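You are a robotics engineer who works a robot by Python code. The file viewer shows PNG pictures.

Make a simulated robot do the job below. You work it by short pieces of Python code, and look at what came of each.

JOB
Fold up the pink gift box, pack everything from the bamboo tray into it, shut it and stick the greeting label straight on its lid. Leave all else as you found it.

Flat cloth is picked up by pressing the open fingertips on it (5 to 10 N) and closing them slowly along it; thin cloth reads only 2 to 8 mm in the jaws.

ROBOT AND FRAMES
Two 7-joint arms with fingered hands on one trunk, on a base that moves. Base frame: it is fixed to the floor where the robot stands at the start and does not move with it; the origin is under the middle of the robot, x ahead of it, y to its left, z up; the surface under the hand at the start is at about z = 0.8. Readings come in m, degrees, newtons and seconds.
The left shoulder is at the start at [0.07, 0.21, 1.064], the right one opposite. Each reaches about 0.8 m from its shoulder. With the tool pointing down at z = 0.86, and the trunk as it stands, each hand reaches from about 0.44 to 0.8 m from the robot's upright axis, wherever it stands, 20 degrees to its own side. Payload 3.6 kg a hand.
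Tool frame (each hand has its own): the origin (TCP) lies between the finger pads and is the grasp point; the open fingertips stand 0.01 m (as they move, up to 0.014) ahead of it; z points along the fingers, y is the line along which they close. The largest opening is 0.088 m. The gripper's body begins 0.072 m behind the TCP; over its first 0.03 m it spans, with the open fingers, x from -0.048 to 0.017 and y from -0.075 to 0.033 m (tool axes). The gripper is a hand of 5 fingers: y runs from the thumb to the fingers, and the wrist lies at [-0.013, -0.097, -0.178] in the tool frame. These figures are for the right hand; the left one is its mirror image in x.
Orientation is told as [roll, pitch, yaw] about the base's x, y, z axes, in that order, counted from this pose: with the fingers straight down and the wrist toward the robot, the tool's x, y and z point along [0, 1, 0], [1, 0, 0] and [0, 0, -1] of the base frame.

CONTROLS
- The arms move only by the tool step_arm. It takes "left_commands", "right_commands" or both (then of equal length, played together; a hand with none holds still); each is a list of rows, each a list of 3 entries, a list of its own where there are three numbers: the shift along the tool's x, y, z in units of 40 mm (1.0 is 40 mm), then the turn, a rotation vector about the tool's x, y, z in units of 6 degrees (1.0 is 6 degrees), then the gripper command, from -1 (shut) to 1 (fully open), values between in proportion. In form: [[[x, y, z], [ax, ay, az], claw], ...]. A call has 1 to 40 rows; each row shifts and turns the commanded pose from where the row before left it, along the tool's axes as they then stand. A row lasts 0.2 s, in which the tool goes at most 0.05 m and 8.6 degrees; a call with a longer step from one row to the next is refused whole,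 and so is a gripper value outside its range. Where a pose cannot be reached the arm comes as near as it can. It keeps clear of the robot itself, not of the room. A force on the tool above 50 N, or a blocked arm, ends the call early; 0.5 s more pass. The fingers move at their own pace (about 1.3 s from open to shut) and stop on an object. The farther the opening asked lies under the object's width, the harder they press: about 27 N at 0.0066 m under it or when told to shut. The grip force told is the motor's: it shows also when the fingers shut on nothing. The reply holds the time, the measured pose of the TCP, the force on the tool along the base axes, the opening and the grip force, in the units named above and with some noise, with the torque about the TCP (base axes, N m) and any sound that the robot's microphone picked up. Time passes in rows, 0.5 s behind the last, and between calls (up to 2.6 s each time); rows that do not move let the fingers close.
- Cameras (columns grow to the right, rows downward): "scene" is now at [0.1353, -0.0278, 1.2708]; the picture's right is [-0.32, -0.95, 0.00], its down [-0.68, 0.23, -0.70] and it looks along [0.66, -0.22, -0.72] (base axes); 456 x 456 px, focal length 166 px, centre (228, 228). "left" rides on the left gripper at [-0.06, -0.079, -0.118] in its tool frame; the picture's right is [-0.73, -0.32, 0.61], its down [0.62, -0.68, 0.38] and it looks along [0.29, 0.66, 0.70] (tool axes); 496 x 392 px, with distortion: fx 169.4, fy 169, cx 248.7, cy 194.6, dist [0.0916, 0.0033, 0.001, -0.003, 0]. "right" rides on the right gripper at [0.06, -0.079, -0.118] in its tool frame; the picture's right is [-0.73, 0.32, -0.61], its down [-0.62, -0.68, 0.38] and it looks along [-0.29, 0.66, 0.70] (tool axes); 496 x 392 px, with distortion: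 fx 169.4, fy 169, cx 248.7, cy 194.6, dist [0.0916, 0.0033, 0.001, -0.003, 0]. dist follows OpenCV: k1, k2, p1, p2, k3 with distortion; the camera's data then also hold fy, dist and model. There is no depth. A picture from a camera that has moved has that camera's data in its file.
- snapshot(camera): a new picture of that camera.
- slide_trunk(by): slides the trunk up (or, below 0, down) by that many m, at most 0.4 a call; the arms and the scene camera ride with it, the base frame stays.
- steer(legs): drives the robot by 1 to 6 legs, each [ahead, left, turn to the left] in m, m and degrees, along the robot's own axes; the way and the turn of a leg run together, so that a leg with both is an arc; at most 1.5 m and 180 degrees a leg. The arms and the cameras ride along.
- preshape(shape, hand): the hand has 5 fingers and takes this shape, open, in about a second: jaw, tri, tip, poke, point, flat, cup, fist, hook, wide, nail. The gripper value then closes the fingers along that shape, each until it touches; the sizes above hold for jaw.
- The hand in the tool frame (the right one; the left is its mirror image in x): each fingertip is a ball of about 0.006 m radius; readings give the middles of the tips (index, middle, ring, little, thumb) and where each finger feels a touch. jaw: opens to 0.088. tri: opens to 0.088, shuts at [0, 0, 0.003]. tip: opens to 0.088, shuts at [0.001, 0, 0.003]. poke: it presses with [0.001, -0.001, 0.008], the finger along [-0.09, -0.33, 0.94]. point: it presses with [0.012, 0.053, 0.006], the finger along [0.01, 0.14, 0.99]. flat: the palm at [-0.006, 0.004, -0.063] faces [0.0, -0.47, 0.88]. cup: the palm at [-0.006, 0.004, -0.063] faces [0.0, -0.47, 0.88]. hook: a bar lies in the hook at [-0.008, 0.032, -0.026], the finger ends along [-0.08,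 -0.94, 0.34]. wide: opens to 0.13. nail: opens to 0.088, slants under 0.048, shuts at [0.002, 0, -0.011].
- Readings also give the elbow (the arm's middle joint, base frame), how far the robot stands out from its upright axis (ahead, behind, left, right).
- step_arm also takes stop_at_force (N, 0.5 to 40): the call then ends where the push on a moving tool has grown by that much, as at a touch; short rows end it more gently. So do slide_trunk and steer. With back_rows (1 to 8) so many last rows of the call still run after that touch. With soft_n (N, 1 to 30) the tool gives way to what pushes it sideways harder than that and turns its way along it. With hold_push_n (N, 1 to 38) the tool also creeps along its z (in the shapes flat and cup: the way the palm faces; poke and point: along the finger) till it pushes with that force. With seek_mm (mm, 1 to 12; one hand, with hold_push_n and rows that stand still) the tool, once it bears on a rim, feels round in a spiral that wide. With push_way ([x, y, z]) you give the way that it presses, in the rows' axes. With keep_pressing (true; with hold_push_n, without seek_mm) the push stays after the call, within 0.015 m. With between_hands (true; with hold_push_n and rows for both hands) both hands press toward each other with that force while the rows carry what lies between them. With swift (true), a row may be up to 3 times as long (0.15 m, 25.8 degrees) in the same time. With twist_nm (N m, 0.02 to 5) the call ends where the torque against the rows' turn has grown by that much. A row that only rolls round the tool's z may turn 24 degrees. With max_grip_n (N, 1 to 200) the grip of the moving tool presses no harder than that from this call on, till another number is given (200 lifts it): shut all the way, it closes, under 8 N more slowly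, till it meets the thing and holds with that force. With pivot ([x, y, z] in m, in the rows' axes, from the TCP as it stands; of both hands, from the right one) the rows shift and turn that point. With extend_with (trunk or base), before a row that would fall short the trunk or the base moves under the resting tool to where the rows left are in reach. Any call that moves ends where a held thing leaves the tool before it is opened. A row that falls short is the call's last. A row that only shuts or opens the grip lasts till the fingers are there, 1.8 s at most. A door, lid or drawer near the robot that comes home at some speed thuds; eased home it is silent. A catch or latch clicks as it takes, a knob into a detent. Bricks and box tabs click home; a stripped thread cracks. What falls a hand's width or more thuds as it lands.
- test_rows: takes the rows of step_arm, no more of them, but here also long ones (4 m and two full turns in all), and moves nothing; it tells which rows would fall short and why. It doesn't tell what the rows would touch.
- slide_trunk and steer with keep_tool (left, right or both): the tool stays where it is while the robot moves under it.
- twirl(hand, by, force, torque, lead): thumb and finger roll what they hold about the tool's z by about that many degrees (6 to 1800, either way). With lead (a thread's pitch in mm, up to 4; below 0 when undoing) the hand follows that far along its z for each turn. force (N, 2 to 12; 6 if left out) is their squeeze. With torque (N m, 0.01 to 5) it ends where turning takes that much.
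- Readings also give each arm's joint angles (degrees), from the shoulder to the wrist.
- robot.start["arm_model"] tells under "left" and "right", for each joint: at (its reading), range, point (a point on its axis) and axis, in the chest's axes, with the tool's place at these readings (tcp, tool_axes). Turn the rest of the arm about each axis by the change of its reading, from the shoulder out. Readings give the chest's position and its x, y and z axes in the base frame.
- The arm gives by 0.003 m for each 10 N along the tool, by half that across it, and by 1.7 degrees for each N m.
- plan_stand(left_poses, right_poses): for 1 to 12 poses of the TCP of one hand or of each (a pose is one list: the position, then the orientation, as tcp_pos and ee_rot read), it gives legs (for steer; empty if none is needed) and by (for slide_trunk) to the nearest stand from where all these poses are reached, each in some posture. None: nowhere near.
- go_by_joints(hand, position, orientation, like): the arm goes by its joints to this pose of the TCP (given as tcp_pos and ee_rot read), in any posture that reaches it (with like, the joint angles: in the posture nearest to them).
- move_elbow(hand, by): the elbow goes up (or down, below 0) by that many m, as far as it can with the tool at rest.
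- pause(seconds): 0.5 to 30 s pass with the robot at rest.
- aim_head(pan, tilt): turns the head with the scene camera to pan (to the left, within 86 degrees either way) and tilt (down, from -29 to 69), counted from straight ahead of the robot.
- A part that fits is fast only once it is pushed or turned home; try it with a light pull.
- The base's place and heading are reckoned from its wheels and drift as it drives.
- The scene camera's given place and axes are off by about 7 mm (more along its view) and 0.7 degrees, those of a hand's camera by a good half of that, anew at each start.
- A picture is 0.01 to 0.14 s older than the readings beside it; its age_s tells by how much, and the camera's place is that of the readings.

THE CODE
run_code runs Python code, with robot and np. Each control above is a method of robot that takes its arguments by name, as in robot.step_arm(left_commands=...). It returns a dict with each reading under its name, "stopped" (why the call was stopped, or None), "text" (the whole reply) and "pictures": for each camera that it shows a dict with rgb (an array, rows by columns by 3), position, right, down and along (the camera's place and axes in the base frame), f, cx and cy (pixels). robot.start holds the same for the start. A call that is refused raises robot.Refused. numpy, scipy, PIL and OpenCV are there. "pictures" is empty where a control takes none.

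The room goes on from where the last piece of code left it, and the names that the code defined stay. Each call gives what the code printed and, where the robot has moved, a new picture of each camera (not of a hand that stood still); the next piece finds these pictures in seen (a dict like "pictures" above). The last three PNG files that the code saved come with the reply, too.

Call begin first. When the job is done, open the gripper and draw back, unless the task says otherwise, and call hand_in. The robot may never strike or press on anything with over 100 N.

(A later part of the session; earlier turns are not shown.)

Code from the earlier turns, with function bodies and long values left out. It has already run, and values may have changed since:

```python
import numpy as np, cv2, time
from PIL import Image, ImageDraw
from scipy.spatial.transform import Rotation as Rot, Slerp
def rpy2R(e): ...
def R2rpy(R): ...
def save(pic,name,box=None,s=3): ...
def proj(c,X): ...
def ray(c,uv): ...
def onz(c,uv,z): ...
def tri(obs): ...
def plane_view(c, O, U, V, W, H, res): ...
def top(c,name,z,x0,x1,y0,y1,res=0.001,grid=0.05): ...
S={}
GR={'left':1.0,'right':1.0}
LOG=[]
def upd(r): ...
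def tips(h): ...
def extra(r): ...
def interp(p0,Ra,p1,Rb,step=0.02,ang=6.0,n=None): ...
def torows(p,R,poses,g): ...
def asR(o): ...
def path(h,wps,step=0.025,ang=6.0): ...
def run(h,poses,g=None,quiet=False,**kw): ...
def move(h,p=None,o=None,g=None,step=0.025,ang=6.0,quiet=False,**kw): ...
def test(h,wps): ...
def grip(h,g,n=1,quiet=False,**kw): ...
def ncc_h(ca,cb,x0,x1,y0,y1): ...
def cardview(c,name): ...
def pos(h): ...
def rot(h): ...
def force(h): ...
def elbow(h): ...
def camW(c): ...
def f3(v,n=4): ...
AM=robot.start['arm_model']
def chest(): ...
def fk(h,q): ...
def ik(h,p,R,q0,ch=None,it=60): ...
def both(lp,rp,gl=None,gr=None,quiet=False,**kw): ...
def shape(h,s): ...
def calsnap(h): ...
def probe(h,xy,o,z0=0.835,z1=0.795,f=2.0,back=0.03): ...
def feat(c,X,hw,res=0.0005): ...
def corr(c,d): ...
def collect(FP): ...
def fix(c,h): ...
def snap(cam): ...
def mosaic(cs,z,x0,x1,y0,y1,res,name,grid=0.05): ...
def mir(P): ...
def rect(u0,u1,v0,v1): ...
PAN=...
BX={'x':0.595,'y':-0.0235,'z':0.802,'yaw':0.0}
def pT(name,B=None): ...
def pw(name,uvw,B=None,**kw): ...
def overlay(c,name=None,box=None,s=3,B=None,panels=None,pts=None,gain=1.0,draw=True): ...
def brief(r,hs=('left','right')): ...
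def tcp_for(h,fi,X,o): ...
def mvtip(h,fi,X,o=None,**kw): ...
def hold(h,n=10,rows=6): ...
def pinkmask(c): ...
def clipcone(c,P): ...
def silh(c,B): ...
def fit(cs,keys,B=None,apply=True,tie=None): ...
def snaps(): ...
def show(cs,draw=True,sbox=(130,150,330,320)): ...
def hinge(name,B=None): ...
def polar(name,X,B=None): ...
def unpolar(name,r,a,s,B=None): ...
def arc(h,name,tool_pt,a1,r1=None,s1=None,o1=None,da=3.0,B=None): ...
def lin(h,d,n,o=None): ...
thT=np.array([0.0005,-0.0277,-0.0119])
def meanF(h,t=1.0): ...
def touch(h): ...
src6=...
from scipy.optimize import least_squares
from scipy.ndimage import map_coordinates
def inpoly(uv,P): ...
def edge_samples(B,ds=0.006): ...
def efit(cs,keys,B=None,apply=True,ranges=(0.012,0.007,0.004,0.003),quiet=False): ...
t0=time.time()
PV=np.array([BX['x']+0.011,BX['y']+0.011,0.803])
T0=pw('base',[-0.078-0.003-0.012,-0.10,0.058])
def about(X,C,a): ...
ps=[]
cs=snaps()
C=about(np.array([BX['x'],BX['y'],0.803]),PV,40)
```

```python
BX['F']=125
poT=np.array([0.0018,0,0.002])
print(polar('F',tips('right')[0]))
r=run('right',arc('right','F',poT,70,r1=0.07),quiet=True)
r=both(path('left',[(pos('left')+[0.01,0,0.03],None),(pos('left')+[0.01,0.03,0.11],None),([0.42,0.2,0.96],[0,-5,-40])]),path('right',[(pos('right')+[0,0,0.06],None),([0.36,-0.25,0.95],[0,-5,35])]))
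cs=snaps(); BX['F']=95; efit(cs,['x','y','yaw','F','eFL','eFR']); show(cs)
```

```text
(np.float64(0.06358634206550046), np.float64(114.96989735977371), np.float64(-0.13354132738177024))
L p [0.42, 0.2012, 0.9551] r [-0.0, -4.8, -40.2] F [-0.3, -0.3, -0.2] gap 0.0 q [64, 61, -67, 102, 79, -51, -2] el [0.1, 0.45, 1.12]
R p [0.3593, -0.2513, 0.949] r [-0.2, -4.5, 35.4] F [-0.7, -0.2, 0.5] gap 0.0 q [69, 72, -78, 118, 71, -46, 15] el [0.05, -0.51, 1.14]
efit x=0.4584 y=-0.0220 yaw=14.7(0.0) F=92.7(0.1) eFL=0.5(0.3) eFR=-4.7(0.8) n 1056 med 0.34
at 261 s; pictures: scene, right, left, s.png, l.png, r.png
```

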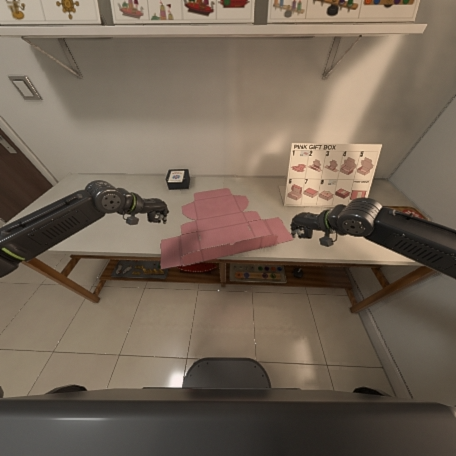

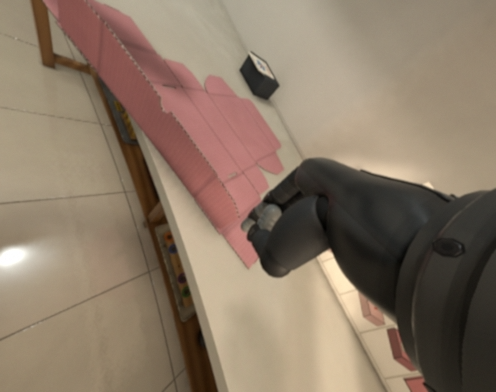

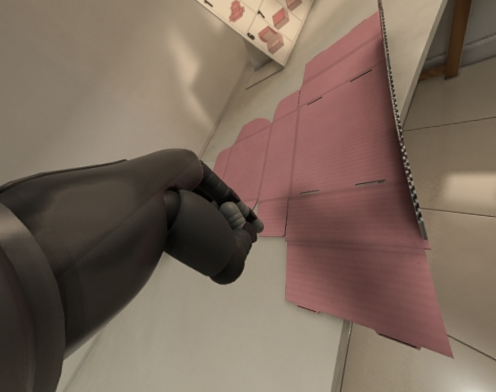

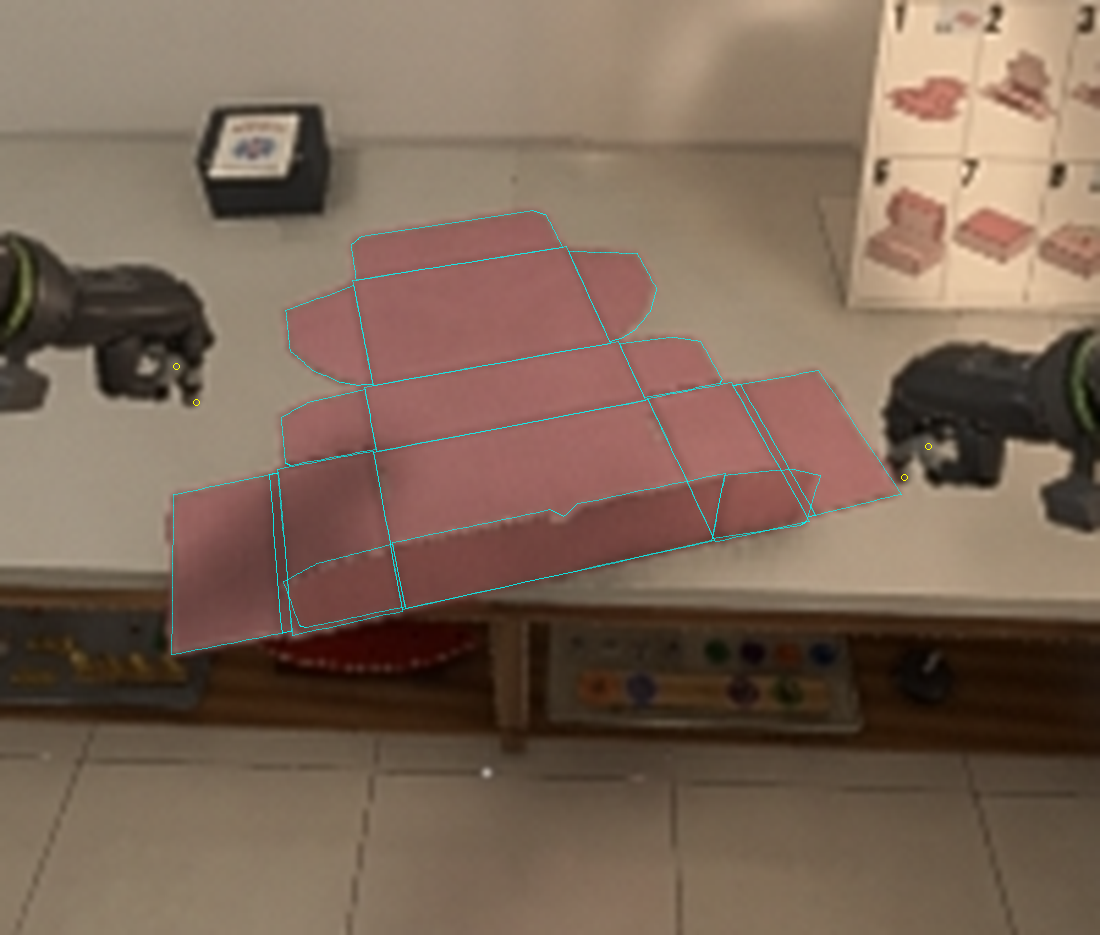

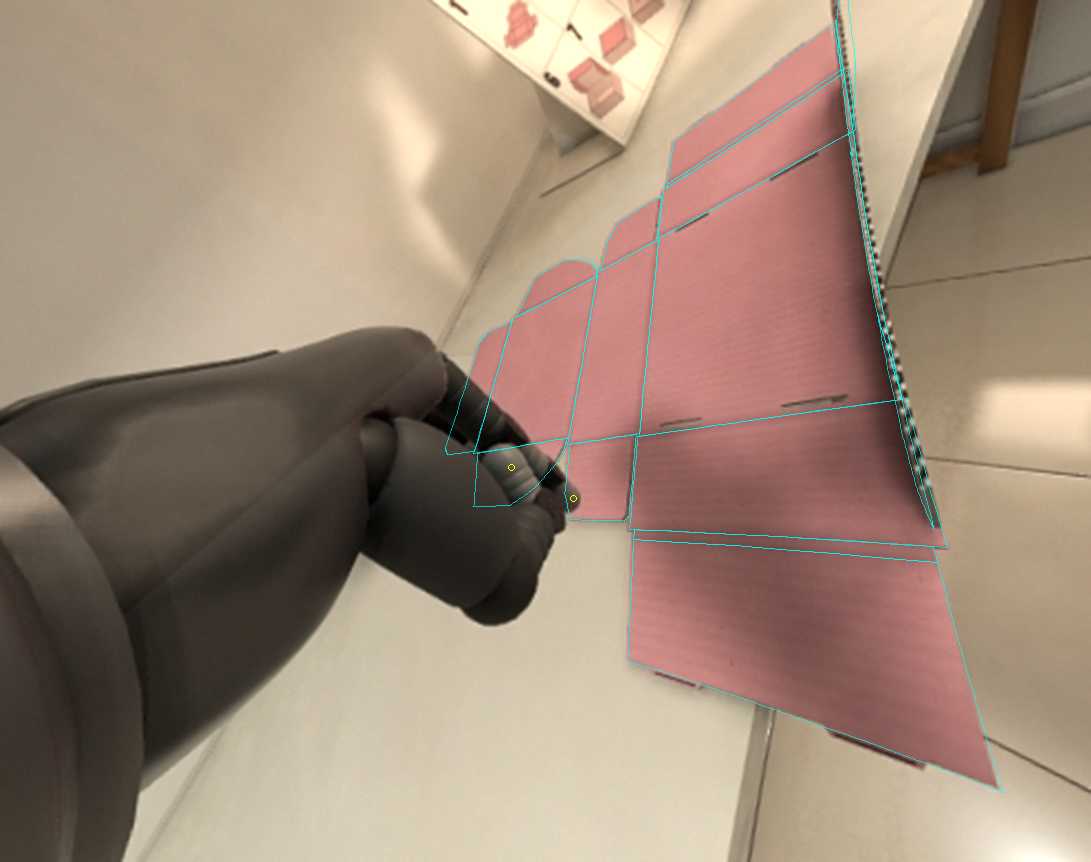

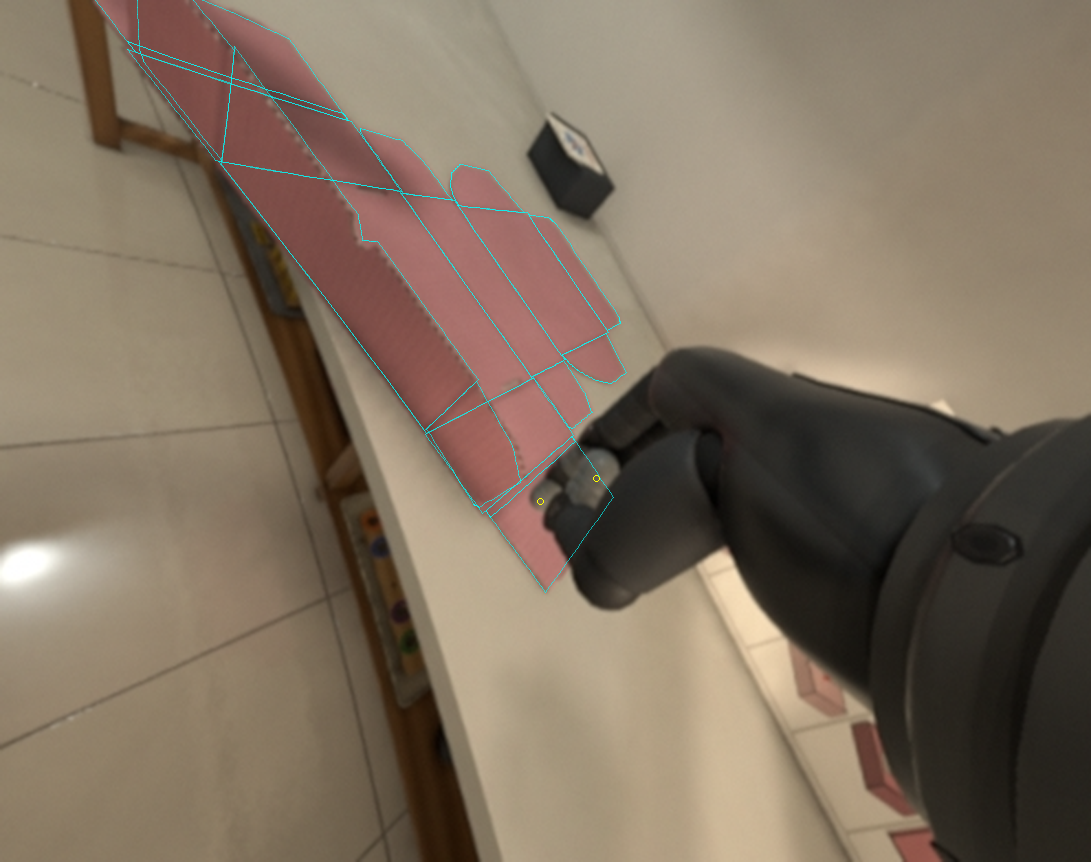

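```python
BX.update(eFL=0,eFR=0)
w=[([0.28,0.22,0.96],[0,-15,-75]),([0.22,0.22,0.93],[0,-25,-110])]
print(test('left',w)['text'][:200])
r=run('left',path('left',w))
c=snap('left')
im=Image.fromarray(plane_view(c,[-0.4,-0.02,1.35],[1,0,0],[0,0,-1],0.9,1.0,0.001)); d=ImageDraw.Draw(im,'RGBA')
for x in np.arange(-0.3,0.5,0.1): d.line([(x+.4)*1000,0,(x+.4)*1000,1000],fill=(0,255,255,90)); d.text(((x+.4)*1000,2),'%.1f'%x)
d.line([0,550,900,550],fill=(255,255,0,120)); im.save('a.png')
```

```text
every row is in reach
left fingertips at the last pose, as now bent (base frame): [[0.269, 0.157, 0.928], [0.287, 0.167, 0.965], [0.301, 0.164, 0.97], [0.311, 0.161, 0.975], [0.276, 0.173, 0.961]]
L p [0.2191, 0.2202, 0.9296] r [0.6, -25.3, -110.3] F [-0.1, 0.2, -0.1] gap 0.0 q [45, 74, -61, 104, 139, -77, -97] el [0.02, 0.48, 1.11]
at 265 s; pictures: scene, left, a.png
```

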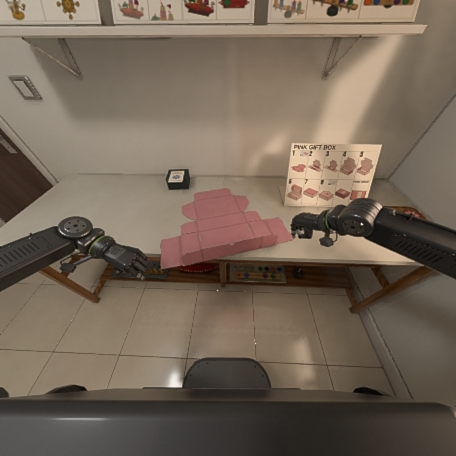

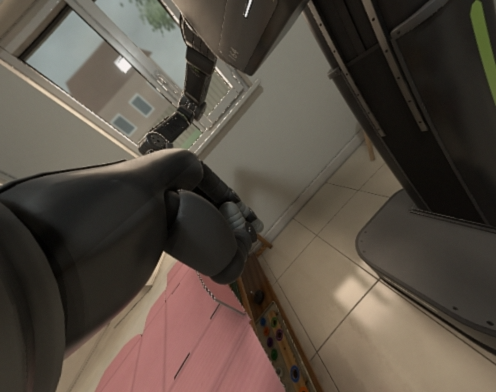

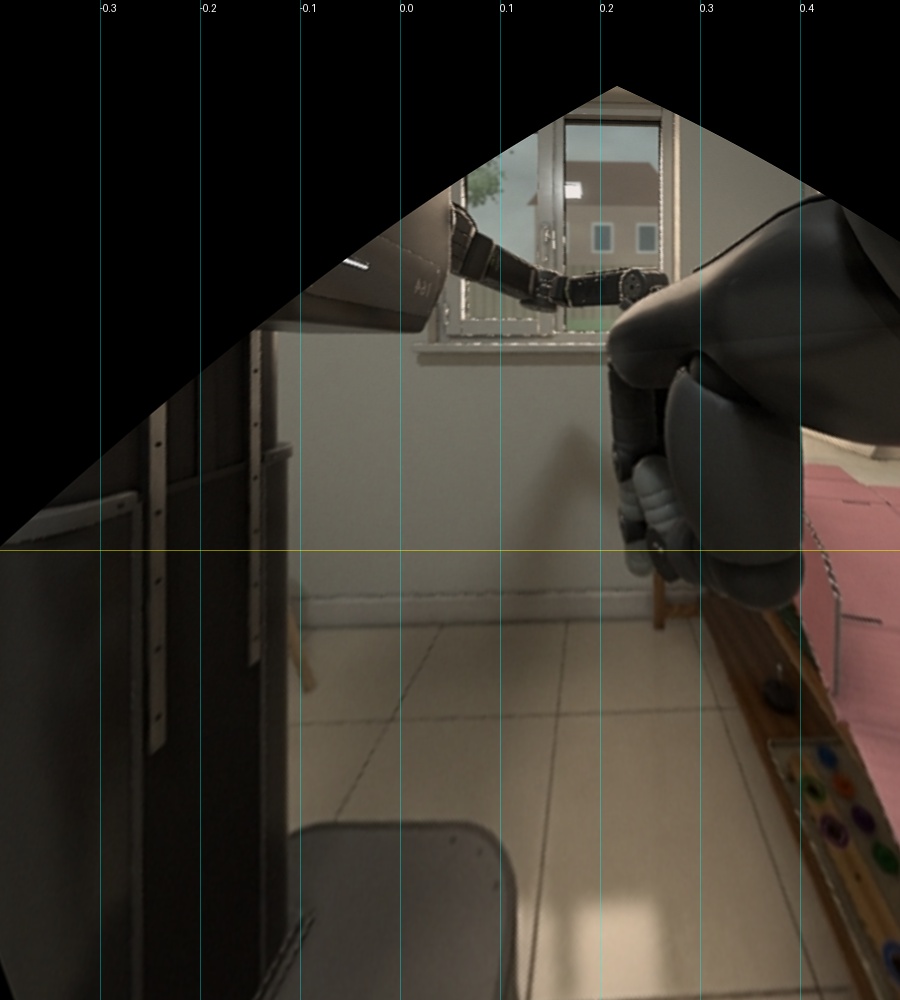

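```python
r=run('left',path('left',[([0.28,0.25,0.98],[0,-15,-75]),([0.40,0.25,1.0],[0,-10,-35])]),quiet=True)
r=upd(robot.steer(legs=[[0.08,0,0]])); print(S['robot x, y, heading'])
shape('right','jaw'); grip('right',0.0,1,quiet=True)
cs=snaps(); efit(cs,['x','y','yaw','F'])
G=pw('F',[-0.078-0.060,-0.04,-0.0015]); o=[0,0,BX['yaw']]
w=[(G+[0,0,0.06],o),(G,o)]
print(G,test('right',w)['text'][:200])
r=run('right',path('right',w[:1])); r=run('right',path('right',w[1:],0.01))
r=grip('right',-1,2,max_grip_n=25); print(S['right_grip_force'],S['right_fingertips'])
cs=snaps(); efit(cs,['x','y','yaw','F']); show(cs[::2])
```

```text
[-0.0541, -0.0074, -15.3]
efit x=0.4572 y=-0.0223 yaw=14.7(0.0) F=89.6(0.2) n 1017 med 0.43
[ 0.39001431 -0.08125484  0.86298713] every row is in reach
right fingertips at the last pose, as now bent (base frame): [[0.383, -0.175, 0.859], [0.384, -0.189, 0.86], [0.385, -0.203, 0.863], [0.386, -0.216, 0.873], [0.328, -0.18, 0.861]
R p [0.3901, -0.0828, 0.9253] r [-0.1, -0.1, 14.9] F [-0.8, 0.1, 0.4] gap 0.0436 q [72, 41, -87, 128, 38, -80, 75] el [0.25, -0.41, 1.1]
R p [0.3914, -0.0802, 0.8612] r [0.1, 0.3, 14.4] F [0.2, 0.1, 0.0] gap 0.0436 q [72, 39, -99, 123, 30, -72, 81] el [0.26, -0.4, 1.1]
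R p [0.3913, -0.0801, 0.8613] r [0.2, 0.3, 14.7] F [-0.3, 0.3, -0.2] gap 0.0 q [72, 39, -99, 123, 30, -72, 81] el [0.26, -0.4, 1.1]
   >> ['left_mean force: [-0.14, -0.03, 0.02]', 'right_mean force: [0.1, -0.01, 0.44]', 'right_touch: [[0.0052, -0.0009, 0.0037], [-0.0105, -0.0026, 0.0019], [-0.0223, -0.0032, 0.001], [-0.0362, -0.0039, -0.0101], [-0.0003, -0.0052, 0.0021]]']
25.0 [[0.0054, 0.002, 0.0033], [-0.0101, 0.002, 0.0024], [-0.0217, 0.0007, 0.0002], [-0.0362, -0.0006, -0.0107], [0.0018, -0.0075, 0.002]]
efit x=0.4607 y=-0.0252 yaw=11.8(0.0) F=85.5(0.3) n 884 med 0.42
at 279 s; pictures: scene, right, left, s.png, r.png
```

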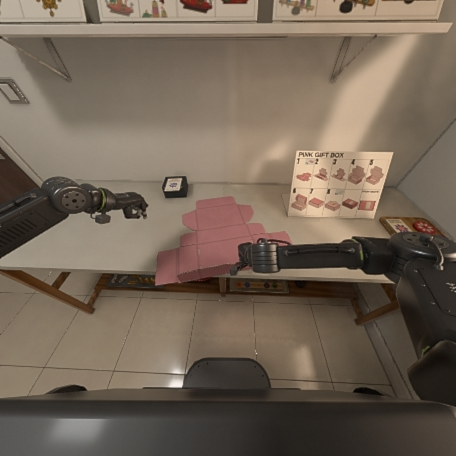

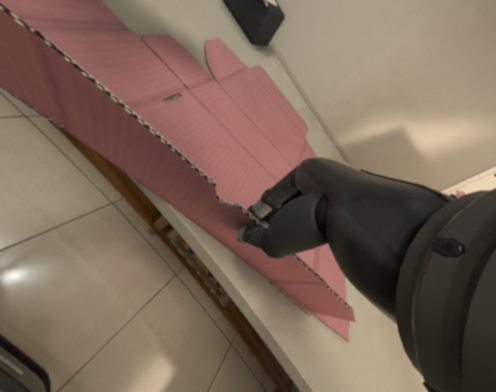

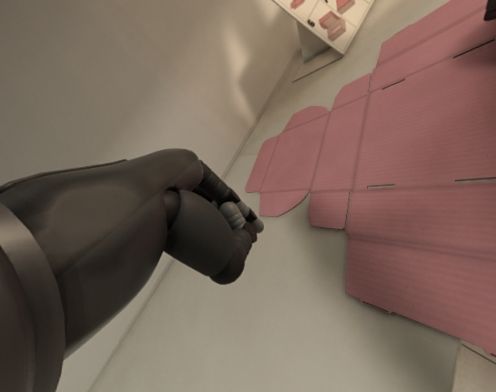

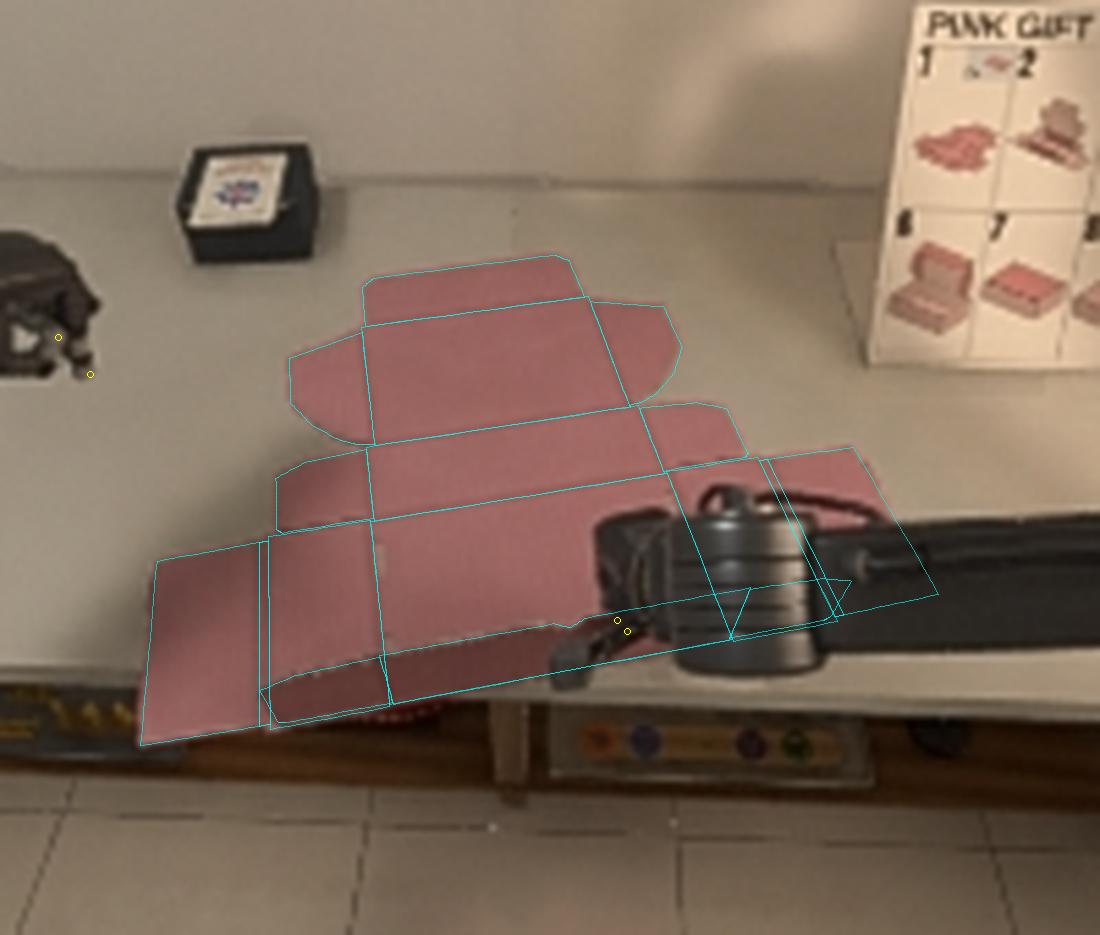

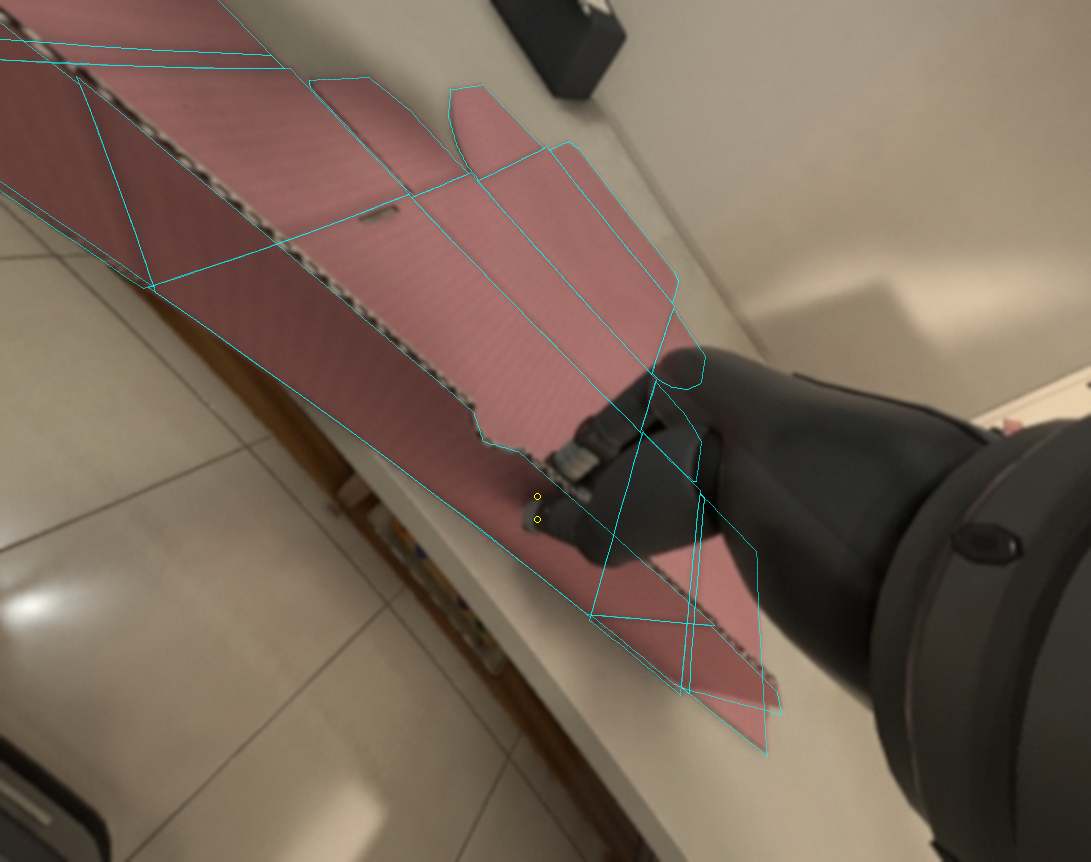

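```python
def carry(h,x,y,yaw,dz=0.0,da=2.5,ds=0.008):
    p,R=pos(h),rot(h); C=np.array([BX['x'],BX['y'],0]); C1=np.array([x,y,0]); a=yaw-BX['yaw']
    n=max(1,int(np.ceil(max(abs(a)/da,np.linalg.norm(C1-C)/ds)))); out=[]
    for i in range(1,n+1):
        f=i/n; Q=Rot.from_euler('z',a*f,degrees=True).as_matrix(); out.append((C+(C1-C)*f+Q@(p-C)+[0,0,dz*min(1,3*f)],Q@R))
    return out
BX['F']=90
r=run('right',carry('right',0.455,-0.045,50,dz=0.002))
BX.update(x=0.455,y=-0.045,yaw=46)
cs=snaps(); fit(cs,['x','y','yaw']); efit(cs,['x','y','yaw','F']); show(cs[:1],sbox=(120,150,340,350))
```

```text
R p [0.4332, -0.1316, 0.8631] r [0.1, -0.1, 52.7] F [0.8, 0.4, -0.1] gap 0.0 q [86, 49, -110, 110, 68, -33, 18] el [0.24, -0.44, 1.15]
   >> ['right_touch: [[0.0059, 0.0015, 0.0039], [-0.0066, -0.0027, 0.0021], [-0.0193, -0.0069, -0.0005], -, [0.0009, -0.0032, 0.0012]]']
fit {'x': 0.474, 'y': -0.057, 'yaw': 34.0} 37883 -> 6021
efit x=0.4737 y=-0.0571 yaw=34.0(0.0) F=90.5(0.3) n 907 med 0.43
at 283 s; pictures: scene, right, s.png
```

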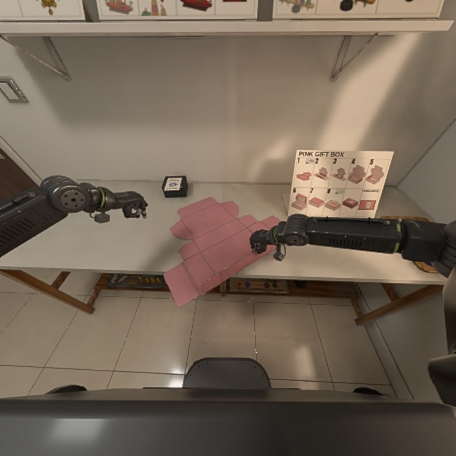

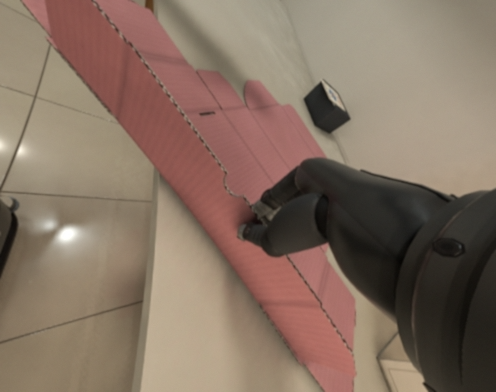

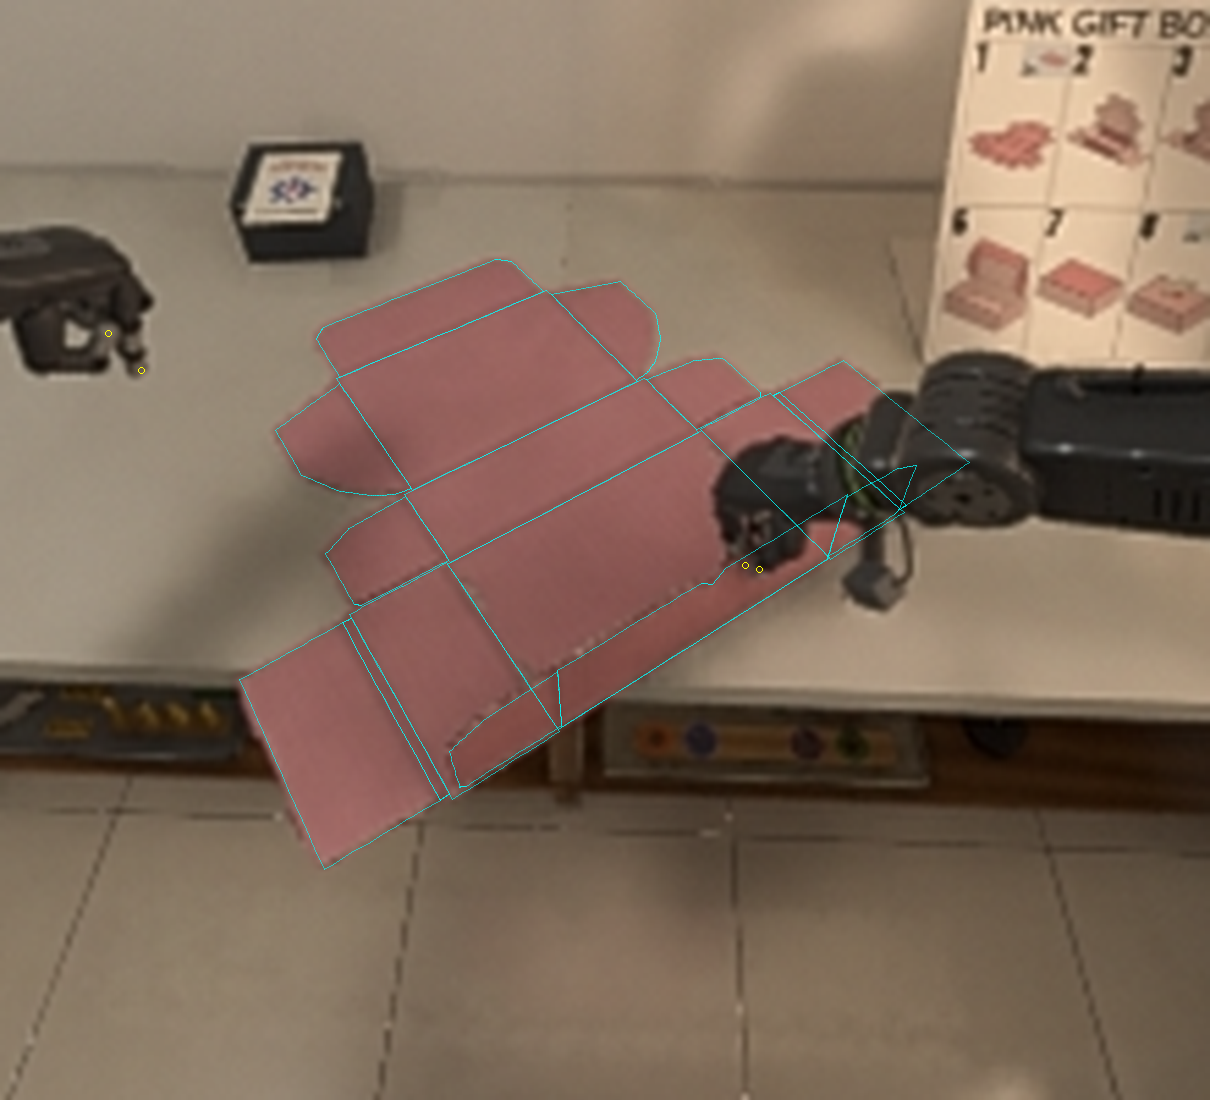

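```python
ps=carry('right',0.452,-0.07,86)
print(robot.test_rows(right_commands=torows(pos('right'),rot('right'),ps,-1))['text'][:200])
r=run('right',ps)
BX.update(x=0.455,y=-0.07,yaw=82)
cs=snaps(); fit(cs,['x','y','yaw']); efit(cs,['x','y','yaw','F']); show(cs[:2],sbox=(100,150,340,370))
```

```text
every row is in reach
right fingertips at the last pose, as now bent (base frame): [[0.426, -0.264, 0.859], [0.439, -0.267, 0.861], [0.453, -0.27, 0.864], [0.467, -0.269, 0.874], [0.429, -0.274, 0.861
R p [0.4877, -0.1468, 0.8628] r [0.4, 0.0, 104.9] F [1.2, -0.4, 0.3] gap 0.0 q [78, 34, -96, 69, 124, -65, -82] el [0.28, -0.38, 1.12]
   >> ['right_touch: [[0.0057, 0.002, 0.0045], [-0.0077, -0.0021, 0.0022], [-0.021, -0.006, -0.0023], -, [-0.0013, -0.0041, 0.0025]]']
fit {'x': 0.4515, 'y': -0.07, 'yaw': 87.5} 21117 -> 5535
efit x=0.4524 y=-0.0701 yaw=87.6(0.0) F=91.8(0.3) n 898 med 0.53
at 287 s; pictures: scene, right, s.png, l.png
```

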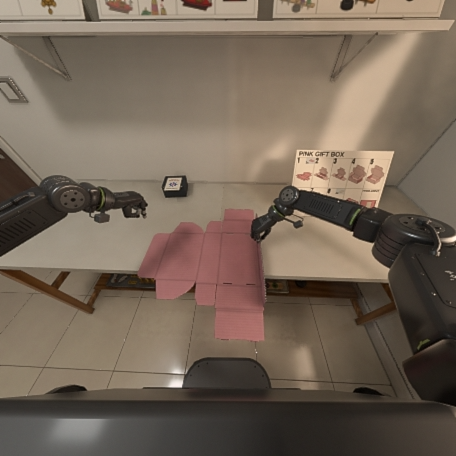

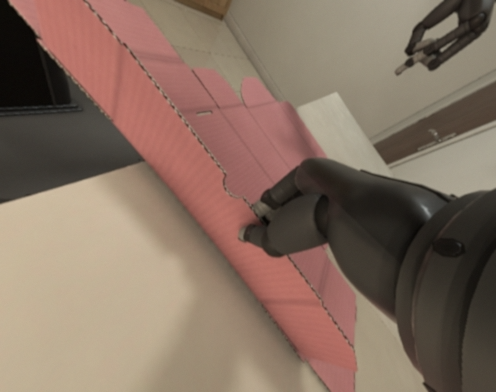

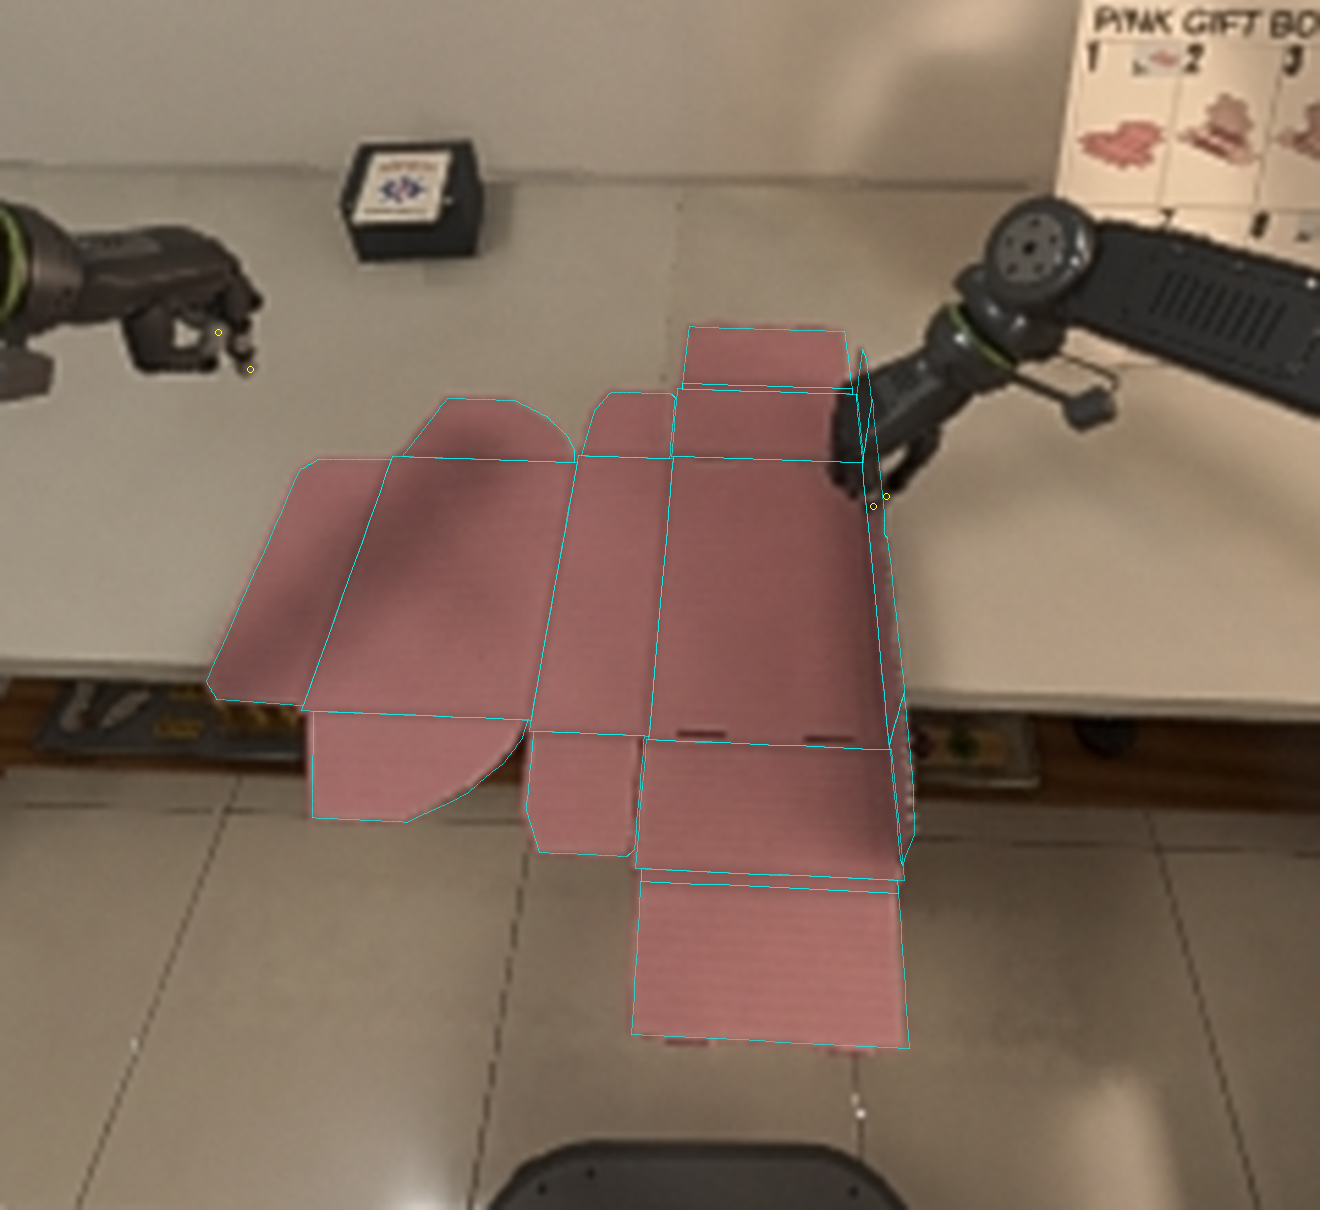

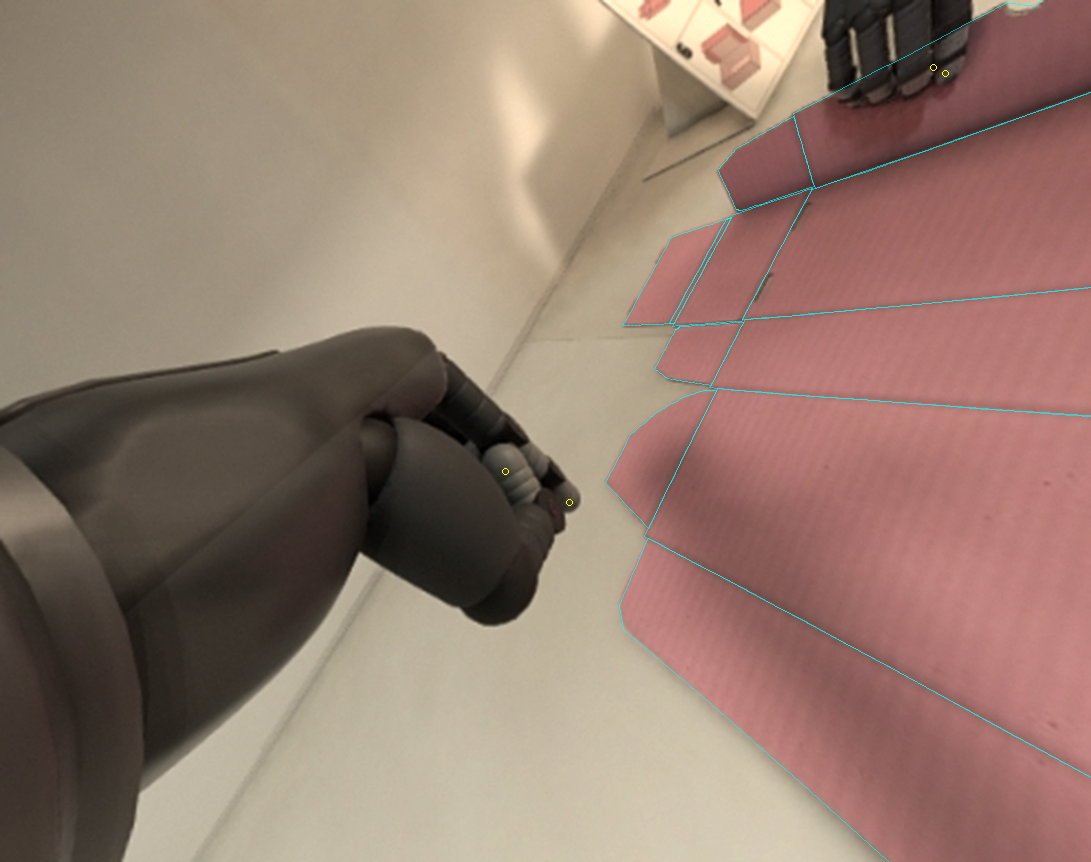

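```python
r=move('right',pos('right')-[0,0,0.002],[0,0,92],step=0.002,ang=3,quiet=True)
r=grip('right',0.0,1)
r=run('right',path('right',[(pos('right')+[0,0,0.06],None),([0.42,-0.2,0.96],[0,0,55])]))
src7 = r'''
def caps(shape,g=1.0):
    C={'wrist':([-.013,-.097,-.178],[-.013,-.097,-.178],.055),'flange':([-.013,-.097,-.178],[-.013,-.06,-.13],.037),'cam':([.066,-.09,-.13],[.066,-.09,-.13],.024),'bracket':([.066,-.09,-.13],[.0,-.085,-.16],.01)}
    for i,x in enumerate((0.003,-0.015,-0.033)): C['palm%d'%i]=([x,-.045,-.115],[x,.018,-.072],.015)
    xs=(0.006,-0.009,-0.023,-0.037); half=0.006+0.044*(g+1)/2
    def chain(n,P,r):
        for i in range(len(P)-1): C[n+str(i)]=(P[i],P[i+1],r[i])
    for k,x in enumerate(xs):
        m=[x,.02,-.07]; dz=(0,0,-.003,-.013)[k]
        if shape in('jaw',) : P=[m,[x,.017+0.62*(half-.006),-.033+dz],[x,half,.003+dz]]
        elif k>0: P=[m,[x,.02,-.035+dz],[x,-.004,-.041+dz]]
        elif shape=='poke': P=[m,[x,.018,-.036],[.002,0,.002]]
        elif shape=='point': P=[m,[.009,.045,-.036],[.0104,.053,0]]
        elif shape=='nail': P=[m,[x,.036,-.038],[.002,.035,-.018],[.001,.0264,-.0108]]
        else: P=[m,[x,.017+0.62*(half-.006),-.033],[0,half,.003]]
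        chain('f%d_'%k,P,[.009,.007,.007])
    b=[.003,-.02,-.076]
    P={'poke':[b,[.004,-.034,-.05],[.004,-.021,-.027],[.005,-.003,-.033]],'point':[b,[.008,-.008,-.045],[.012,.012,-.024],[.015,.026,-.023]],'nail':[b,[.002,-.042,-.05],[.001,-.044,-.018],[.0005,-.0277,-.0119]]}.get(shape,[b,[.002,-.022-.45*(half-.006),-.045],[.001,-half-.004,-.018],[0,-half,.002]])
    chain('th',P,[.015,.011,.008]); return C
def dpoly(X,k,B):
    R,t=pT(k,B); L=(X-t)@R; P=np.array(PAN[k][3]); ins=inpoly(L[:,:2],P); d=np.full(len(X),9.)
    for a,b in zip(P,np.roll(P,-1,0)):
        s=np.clip((L[:,:2]-a)@(b-a)/((b-a)@(b-a)),0,1); d=np.minimum(d,np.linalg.norm(L[:,:2]-a-s[:,None]*(b-a),axis=1))
    return np.hypot(np.where(ins,0,d),L[:,2]+0.0015)-0.0015
def clear(h,p,o,shp=None,g=None,B=None,top=5,lim=0.02,skip=()):
    R=asR(o); B=dict(BX,**(B or {})); C=caps(shp or S[h+'_shape'],GR[h] if g is None else g); out=[]; sx=np.array([1 if h=='right' else -1,1,1])
    names=list(C); X=np.concatenate([np.linspace(C[n][0],C[n][1],6) for n in names])*sx@R.T+p; rr=np.repeat([C[n][2] for n in names],6)
    for k in PAN:
        if k in skip: continue
        d=dpoly(X,k,B)-rr; j=np.argmin(d)
        if d[j]<lim: out.append((round(float(d[j])*1000),names[j//6],k))
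    ex=0.377+0.035*(X[:,1]+0.02); d=np.hypot(np.maximum(ex-X[:,0],0),np.maximum(X[:,2]-0.8,0))-rr; j=np.argmin(d)
    if d[j]<lim: out.append((round(float(d[j])*1000),names[j//6],'table'))
    return sorted(out)[:top]
'''
open('lib7.py','w').write(src7); exec(src7)
shape('right','poke'); shape('left','point'); print(S['left_fingertips'])
cs=snaps(); efit(cs,['x','y','yaw','F'])
for u in (-0.01,-0.02):
  for yw in (40,55,70):
    o=[0,0,yw]; p=tcp_for('right',0,pw('base',[u,0,0.007]),o); print(u,yw,clear('right',p,o,skip=('base',)),'|',clear('right',p,o,B=dict(B=122,lid=5),skip=('base','F')))
```

```text
R p [0.4869, -0.1479, 0.8613] r [-0.3, 0.0, 92.2] F [1.4, 0.4, 0.5] gap 0.0441 q [79, 39, -97, 77, 120, -55, -69] el [0.26, -0.4, 1.12]
   >> ['left_mean force: [-0.02, -0.13, -0.02]', 'right_mean force: [-0.11, -0.07, 0.5]']
R p [0.4195, -0.2015, 0.9596] r [-0.0, -0.3, 54.6] F [-0.7, -0.8, 0.6] gap 0.0445 q [98, 64, -108, 117, 91, -42, -4] el [0.17, -0.5, 1.19]
[[-0.0122, 0.0556, -0.0012], [0.0083, -0.006, -0.045], [0.0204, -0.0083, -0.0473], [0.0311, -0.0096, -0.0493], [-0.0157, 0.0297, -0.0239]]
efit x=0.4507 y=-0.0694 yaw=88.6(0.0) F=91.0(0.2) n 881 med 0.59
-0.01 40 [(3, 'f0_1', 'table')] | [(-30, 'wrist', 'tuck'), (-25, 'wrist', 'lid'), (-21, 'cam', 'dL'), (3, 'f0_1', 'table')]
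-0.01 55 [(3, 'f0_1', 'table')] | [(-18, 'wrist', 'tuck'), (-11, 'wrist', 'lid'), (3, 'cam', 'dL'), (3, 'f0_1', 'table'), (19, 'palm0', 'B')]
-0.01 70 [(3, 'f0_1', 'table'), (19, 'th0', 'F')] | [(-12, 'wrist', 'tuck'), (-4, 'wrist', 'lid'), (3, 'f0_1', 'table'), (18, 'palm0', 'B')]
-0.02 40 [(3, 'f0_1', 'table'), (17, 'palm2', 'F')] | [(-22, 'wrist', 'tuck'), (-15, 'wrist', 'lid'), (-13, 'cam', 'dL'), (3, 'f0_1', 'table')]
-0.02 55 [(3, 'f0_1', 'table'), (14, 'th0', 'F')] | [(-10, 'wrist', 'tuck'), (-1, 'wrist', 'lid'), (3, 'f0_1', 'table'), (11, 'cam', 'dL')]
-0.02 70 [(3, 'f0_1', 'table'), (9, 'th0', 'F')] | [(-4, 'wrist', 'tuck'), (3, 'f0_1', 'table'), (6, 'wrist', 'lid')]
at 296 s; pictures: scene, right
```

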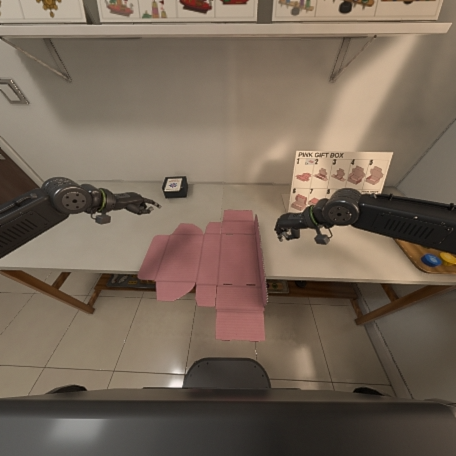

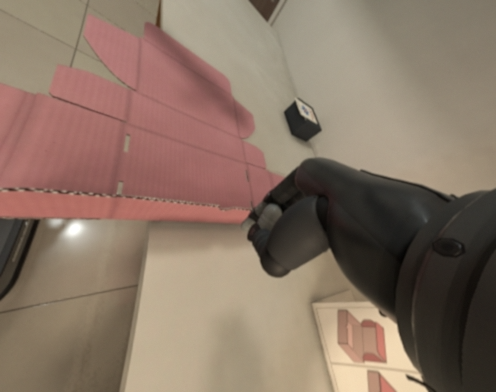

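```python
def chest_at(x,y,z,hd=0):
    return np.array([x,y,z]),Rot.from_euler('z',hd,degrees=True).as_matrix()
def best_ik(h,p,o,ch,seeds=None):
    rg=np.array(AM[h]['range']); out=[]
    for q0 in seeds or ([60,55,-80,110,50,-45,30],[10,30,-30,100,-40,-20,30],[20,50,-70,100,-20,-40,80],[70,40,-90,80,110,-40,-50],[0,20,0,100,60,0,-60]):
        q,e,pts=ik(h,p,o,q0,ch)
        if e<2e-3: out.append((np.minimum(q-rg[:,0],rg[:,1]-q).min(),q,pts))
    return max(out,key=lambda a:a[0]) if out else (-1,None,None)
ptL=np.array([-0.0122,0.0556,-0.0012])
oL=[0,-60,-12]
def lp(a,r=0.135,v=0.098): 
    p,ax,d,n=hinge('B'); R,t=pT('base'); a=np.radians(a)
    return p+r*(np.cos(a)*d+np.sin(a)*n)+v*R[:,1]-asR(oL)@ptL
oR=[0,0,60]; pr=tcp_for('right',0,pw('base',[-0.015,0.01,0.007]),oR)
for x in (-0.1,-0.15,-0.2):
    for z in (1.02,1.1,1.18):
        ch=chest_at(x,-0.02,z); res=[best_ik('left',lp(a),oL,ch) for a in (-15,45,105)]; rr=best_ik('right',pr,oR,ch)
        print(x,z,[int(a[0]) for a in res],int(rr[0]),None if res[0][1] is None else res[0][1].round(),None if res[2][1] is None else res[2][1].round())
for a in (-15,0,30,60,90,105): print(a,clear('left',lp(a),oL,B=dict(B=max(0,a-3),lid=0 if a<0 else 15)))
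```

```text
-0.1 1.02 [22, -1, 3] 35 [ -0.  57. -54. 122. -83. -52. 118.] [ 26.  29. -67. 141. -49. -74.  63.]
-0.1 1.1 [39, 12, 13] 43 [-19.  33. -27. 104.  59.  32. -38.] [ 17.  31. -68. 130. -63. -64.  77.]
-0.1 1.18 [35, 28, 22] 41 [-10.  31. -39.  83.  52.  46. -26.] [ 10.  30. -68. 116. -77. -58.  92.]
-0.15 1.02 [28, 7, 10] 32 [-19.  13.  -5. 115. -42.   3.  53.] [  4.   7. -38. 133. -38. -46.  35.]
-0.15 1.1 [46, 19, 20] 40 [-10.  32. -29.  98.  61.  29. -37.] [ 22.  30. -65. 123. -57. -60.  79.]
-0.15 1.18 [37, 34, 27] 46 [ -1.  29. -41.  76.  53.  43. -24.] [ 15.  27. -64. 110. -73. -53.  93.]
-0.2 1.02 [36, 16, 19] 28 [ 11.  48. -49. 107. -78. -39. 119.] [ 18.  15. -42. 125. -37. -49.  48.]
-0.2 1.1 [52, 27, 25] 35 [ -0.  30. -32.  90.  63.  27. -35.] [ 28.  28. -63. 115. -53. -56.  81.]
-0.2 1.18 [38, 42, 34] 40 [  8.  27. -44.  67.  53.  42. -20.] [ 18.  23. -59. 102. -71. -47.  94.]
-15 [(14, 'palm0', 'dL'), (18, 'f0_1', 'table')]
0 [(-3, 'f0_0', 'dL'), (4, 'f0_1', 'lid'), (18, 'f0_1', 'table')]
30 [(-4, 'f0_0', 'dL'), (0, 'f0_1', 'lid')]
60 [(0, 'f0_1', 'lid'), (2, 'f0_1', 'dL')]
90 [(-4, 'th1', 'dL'), (-1, 'f0_1', 'lid'), (15, 'th0', 'eBL')]
105 [(-11, 'th1', 'dL'), (-2, 'f0_1', 'lid'), (10, 'th0', 'eBL')]
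at 296 s; pictures: none, as the robot has not moved
```

```python
r=upd(robot.steer(legs=[[-0.125,0,0]])); print(S['robot x, y, heading'])
cs=snaps(); efit(cs,['x','y','yaw','F'])
pr=tcp_for('right',0,pw('base',[-0.015,0.0,0.025]),oR)
r=run('right',path('right',[(pr+[0,0,0.11],oR),(pr,oR)])); hold('right',14)
P0=lp(-16); w=[(P0+[-0.14,0.02,0.16],[0,-45,-12]),(P0+[-0.14,0.01,0],oL),(P0,oL)]
print(test('left',w)['text'][:200])
r=run('left',path('left',w[:2]))
show(snaps()[:2],sbox=(100,150,340,370))
```

```text
[-0.1815, 0.026, -15.3]
efit x=0.4494 y=-0.0682 yaw=88.7(0.1) F=92.0(0.3) n 949 med 0.65
R p [0.4492, -0.0856, 0.8323] r [-0.1, 0.0, 59.8] F [0.1, 0.0, 0.9] gap 0.0 q [76, 22, -99, 58, 108, -38, -36] el [0.17, -0.32, 1.11]
R p [0.4508, -0.0835, 0.8095] r [-0.3, -0.2, 59.7] F [2.5, 4.7, 11.3] gap 0.0 q [72, 20, -97, 53, 108, -38, -40] el [0.17, -0.31, 1.09]
   >> ['left_mean force: [-0.03, -0.14, 0.05]', 'right_mean force: [3.29, 1.88, 10.37]', 'right_still pressing with: 14', 'right_touch: [[0.0052, -0.0015, 0.0066], -, -, -, -]']
every row is in reach
left fingertips at the last pose, as now bent (base frame): [[0.381, 0.045, 0.763], [0.327, 0.094, 0.735], [0.328, 0.108, 0.736], [0.33, 0.118, 0.738], [0.35, 0.057, 0.751]]
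L p [0.1937, 0.1688, 0.7178] r [0.5, -60.1, -12.4] F [-0.2, 0.1, -0.3] gap 0.0809 q [4, 45, -76, 86, -103, -71, 143] el [-0.09, 0.39, 0.95]
   >> ['right_still pressing with: 14', 'right_touch: [[0.0047, -0.004, 0.0076], -, -, -, -]']
at 311 s; pictures: scene, right, left, s.png, l.png
```

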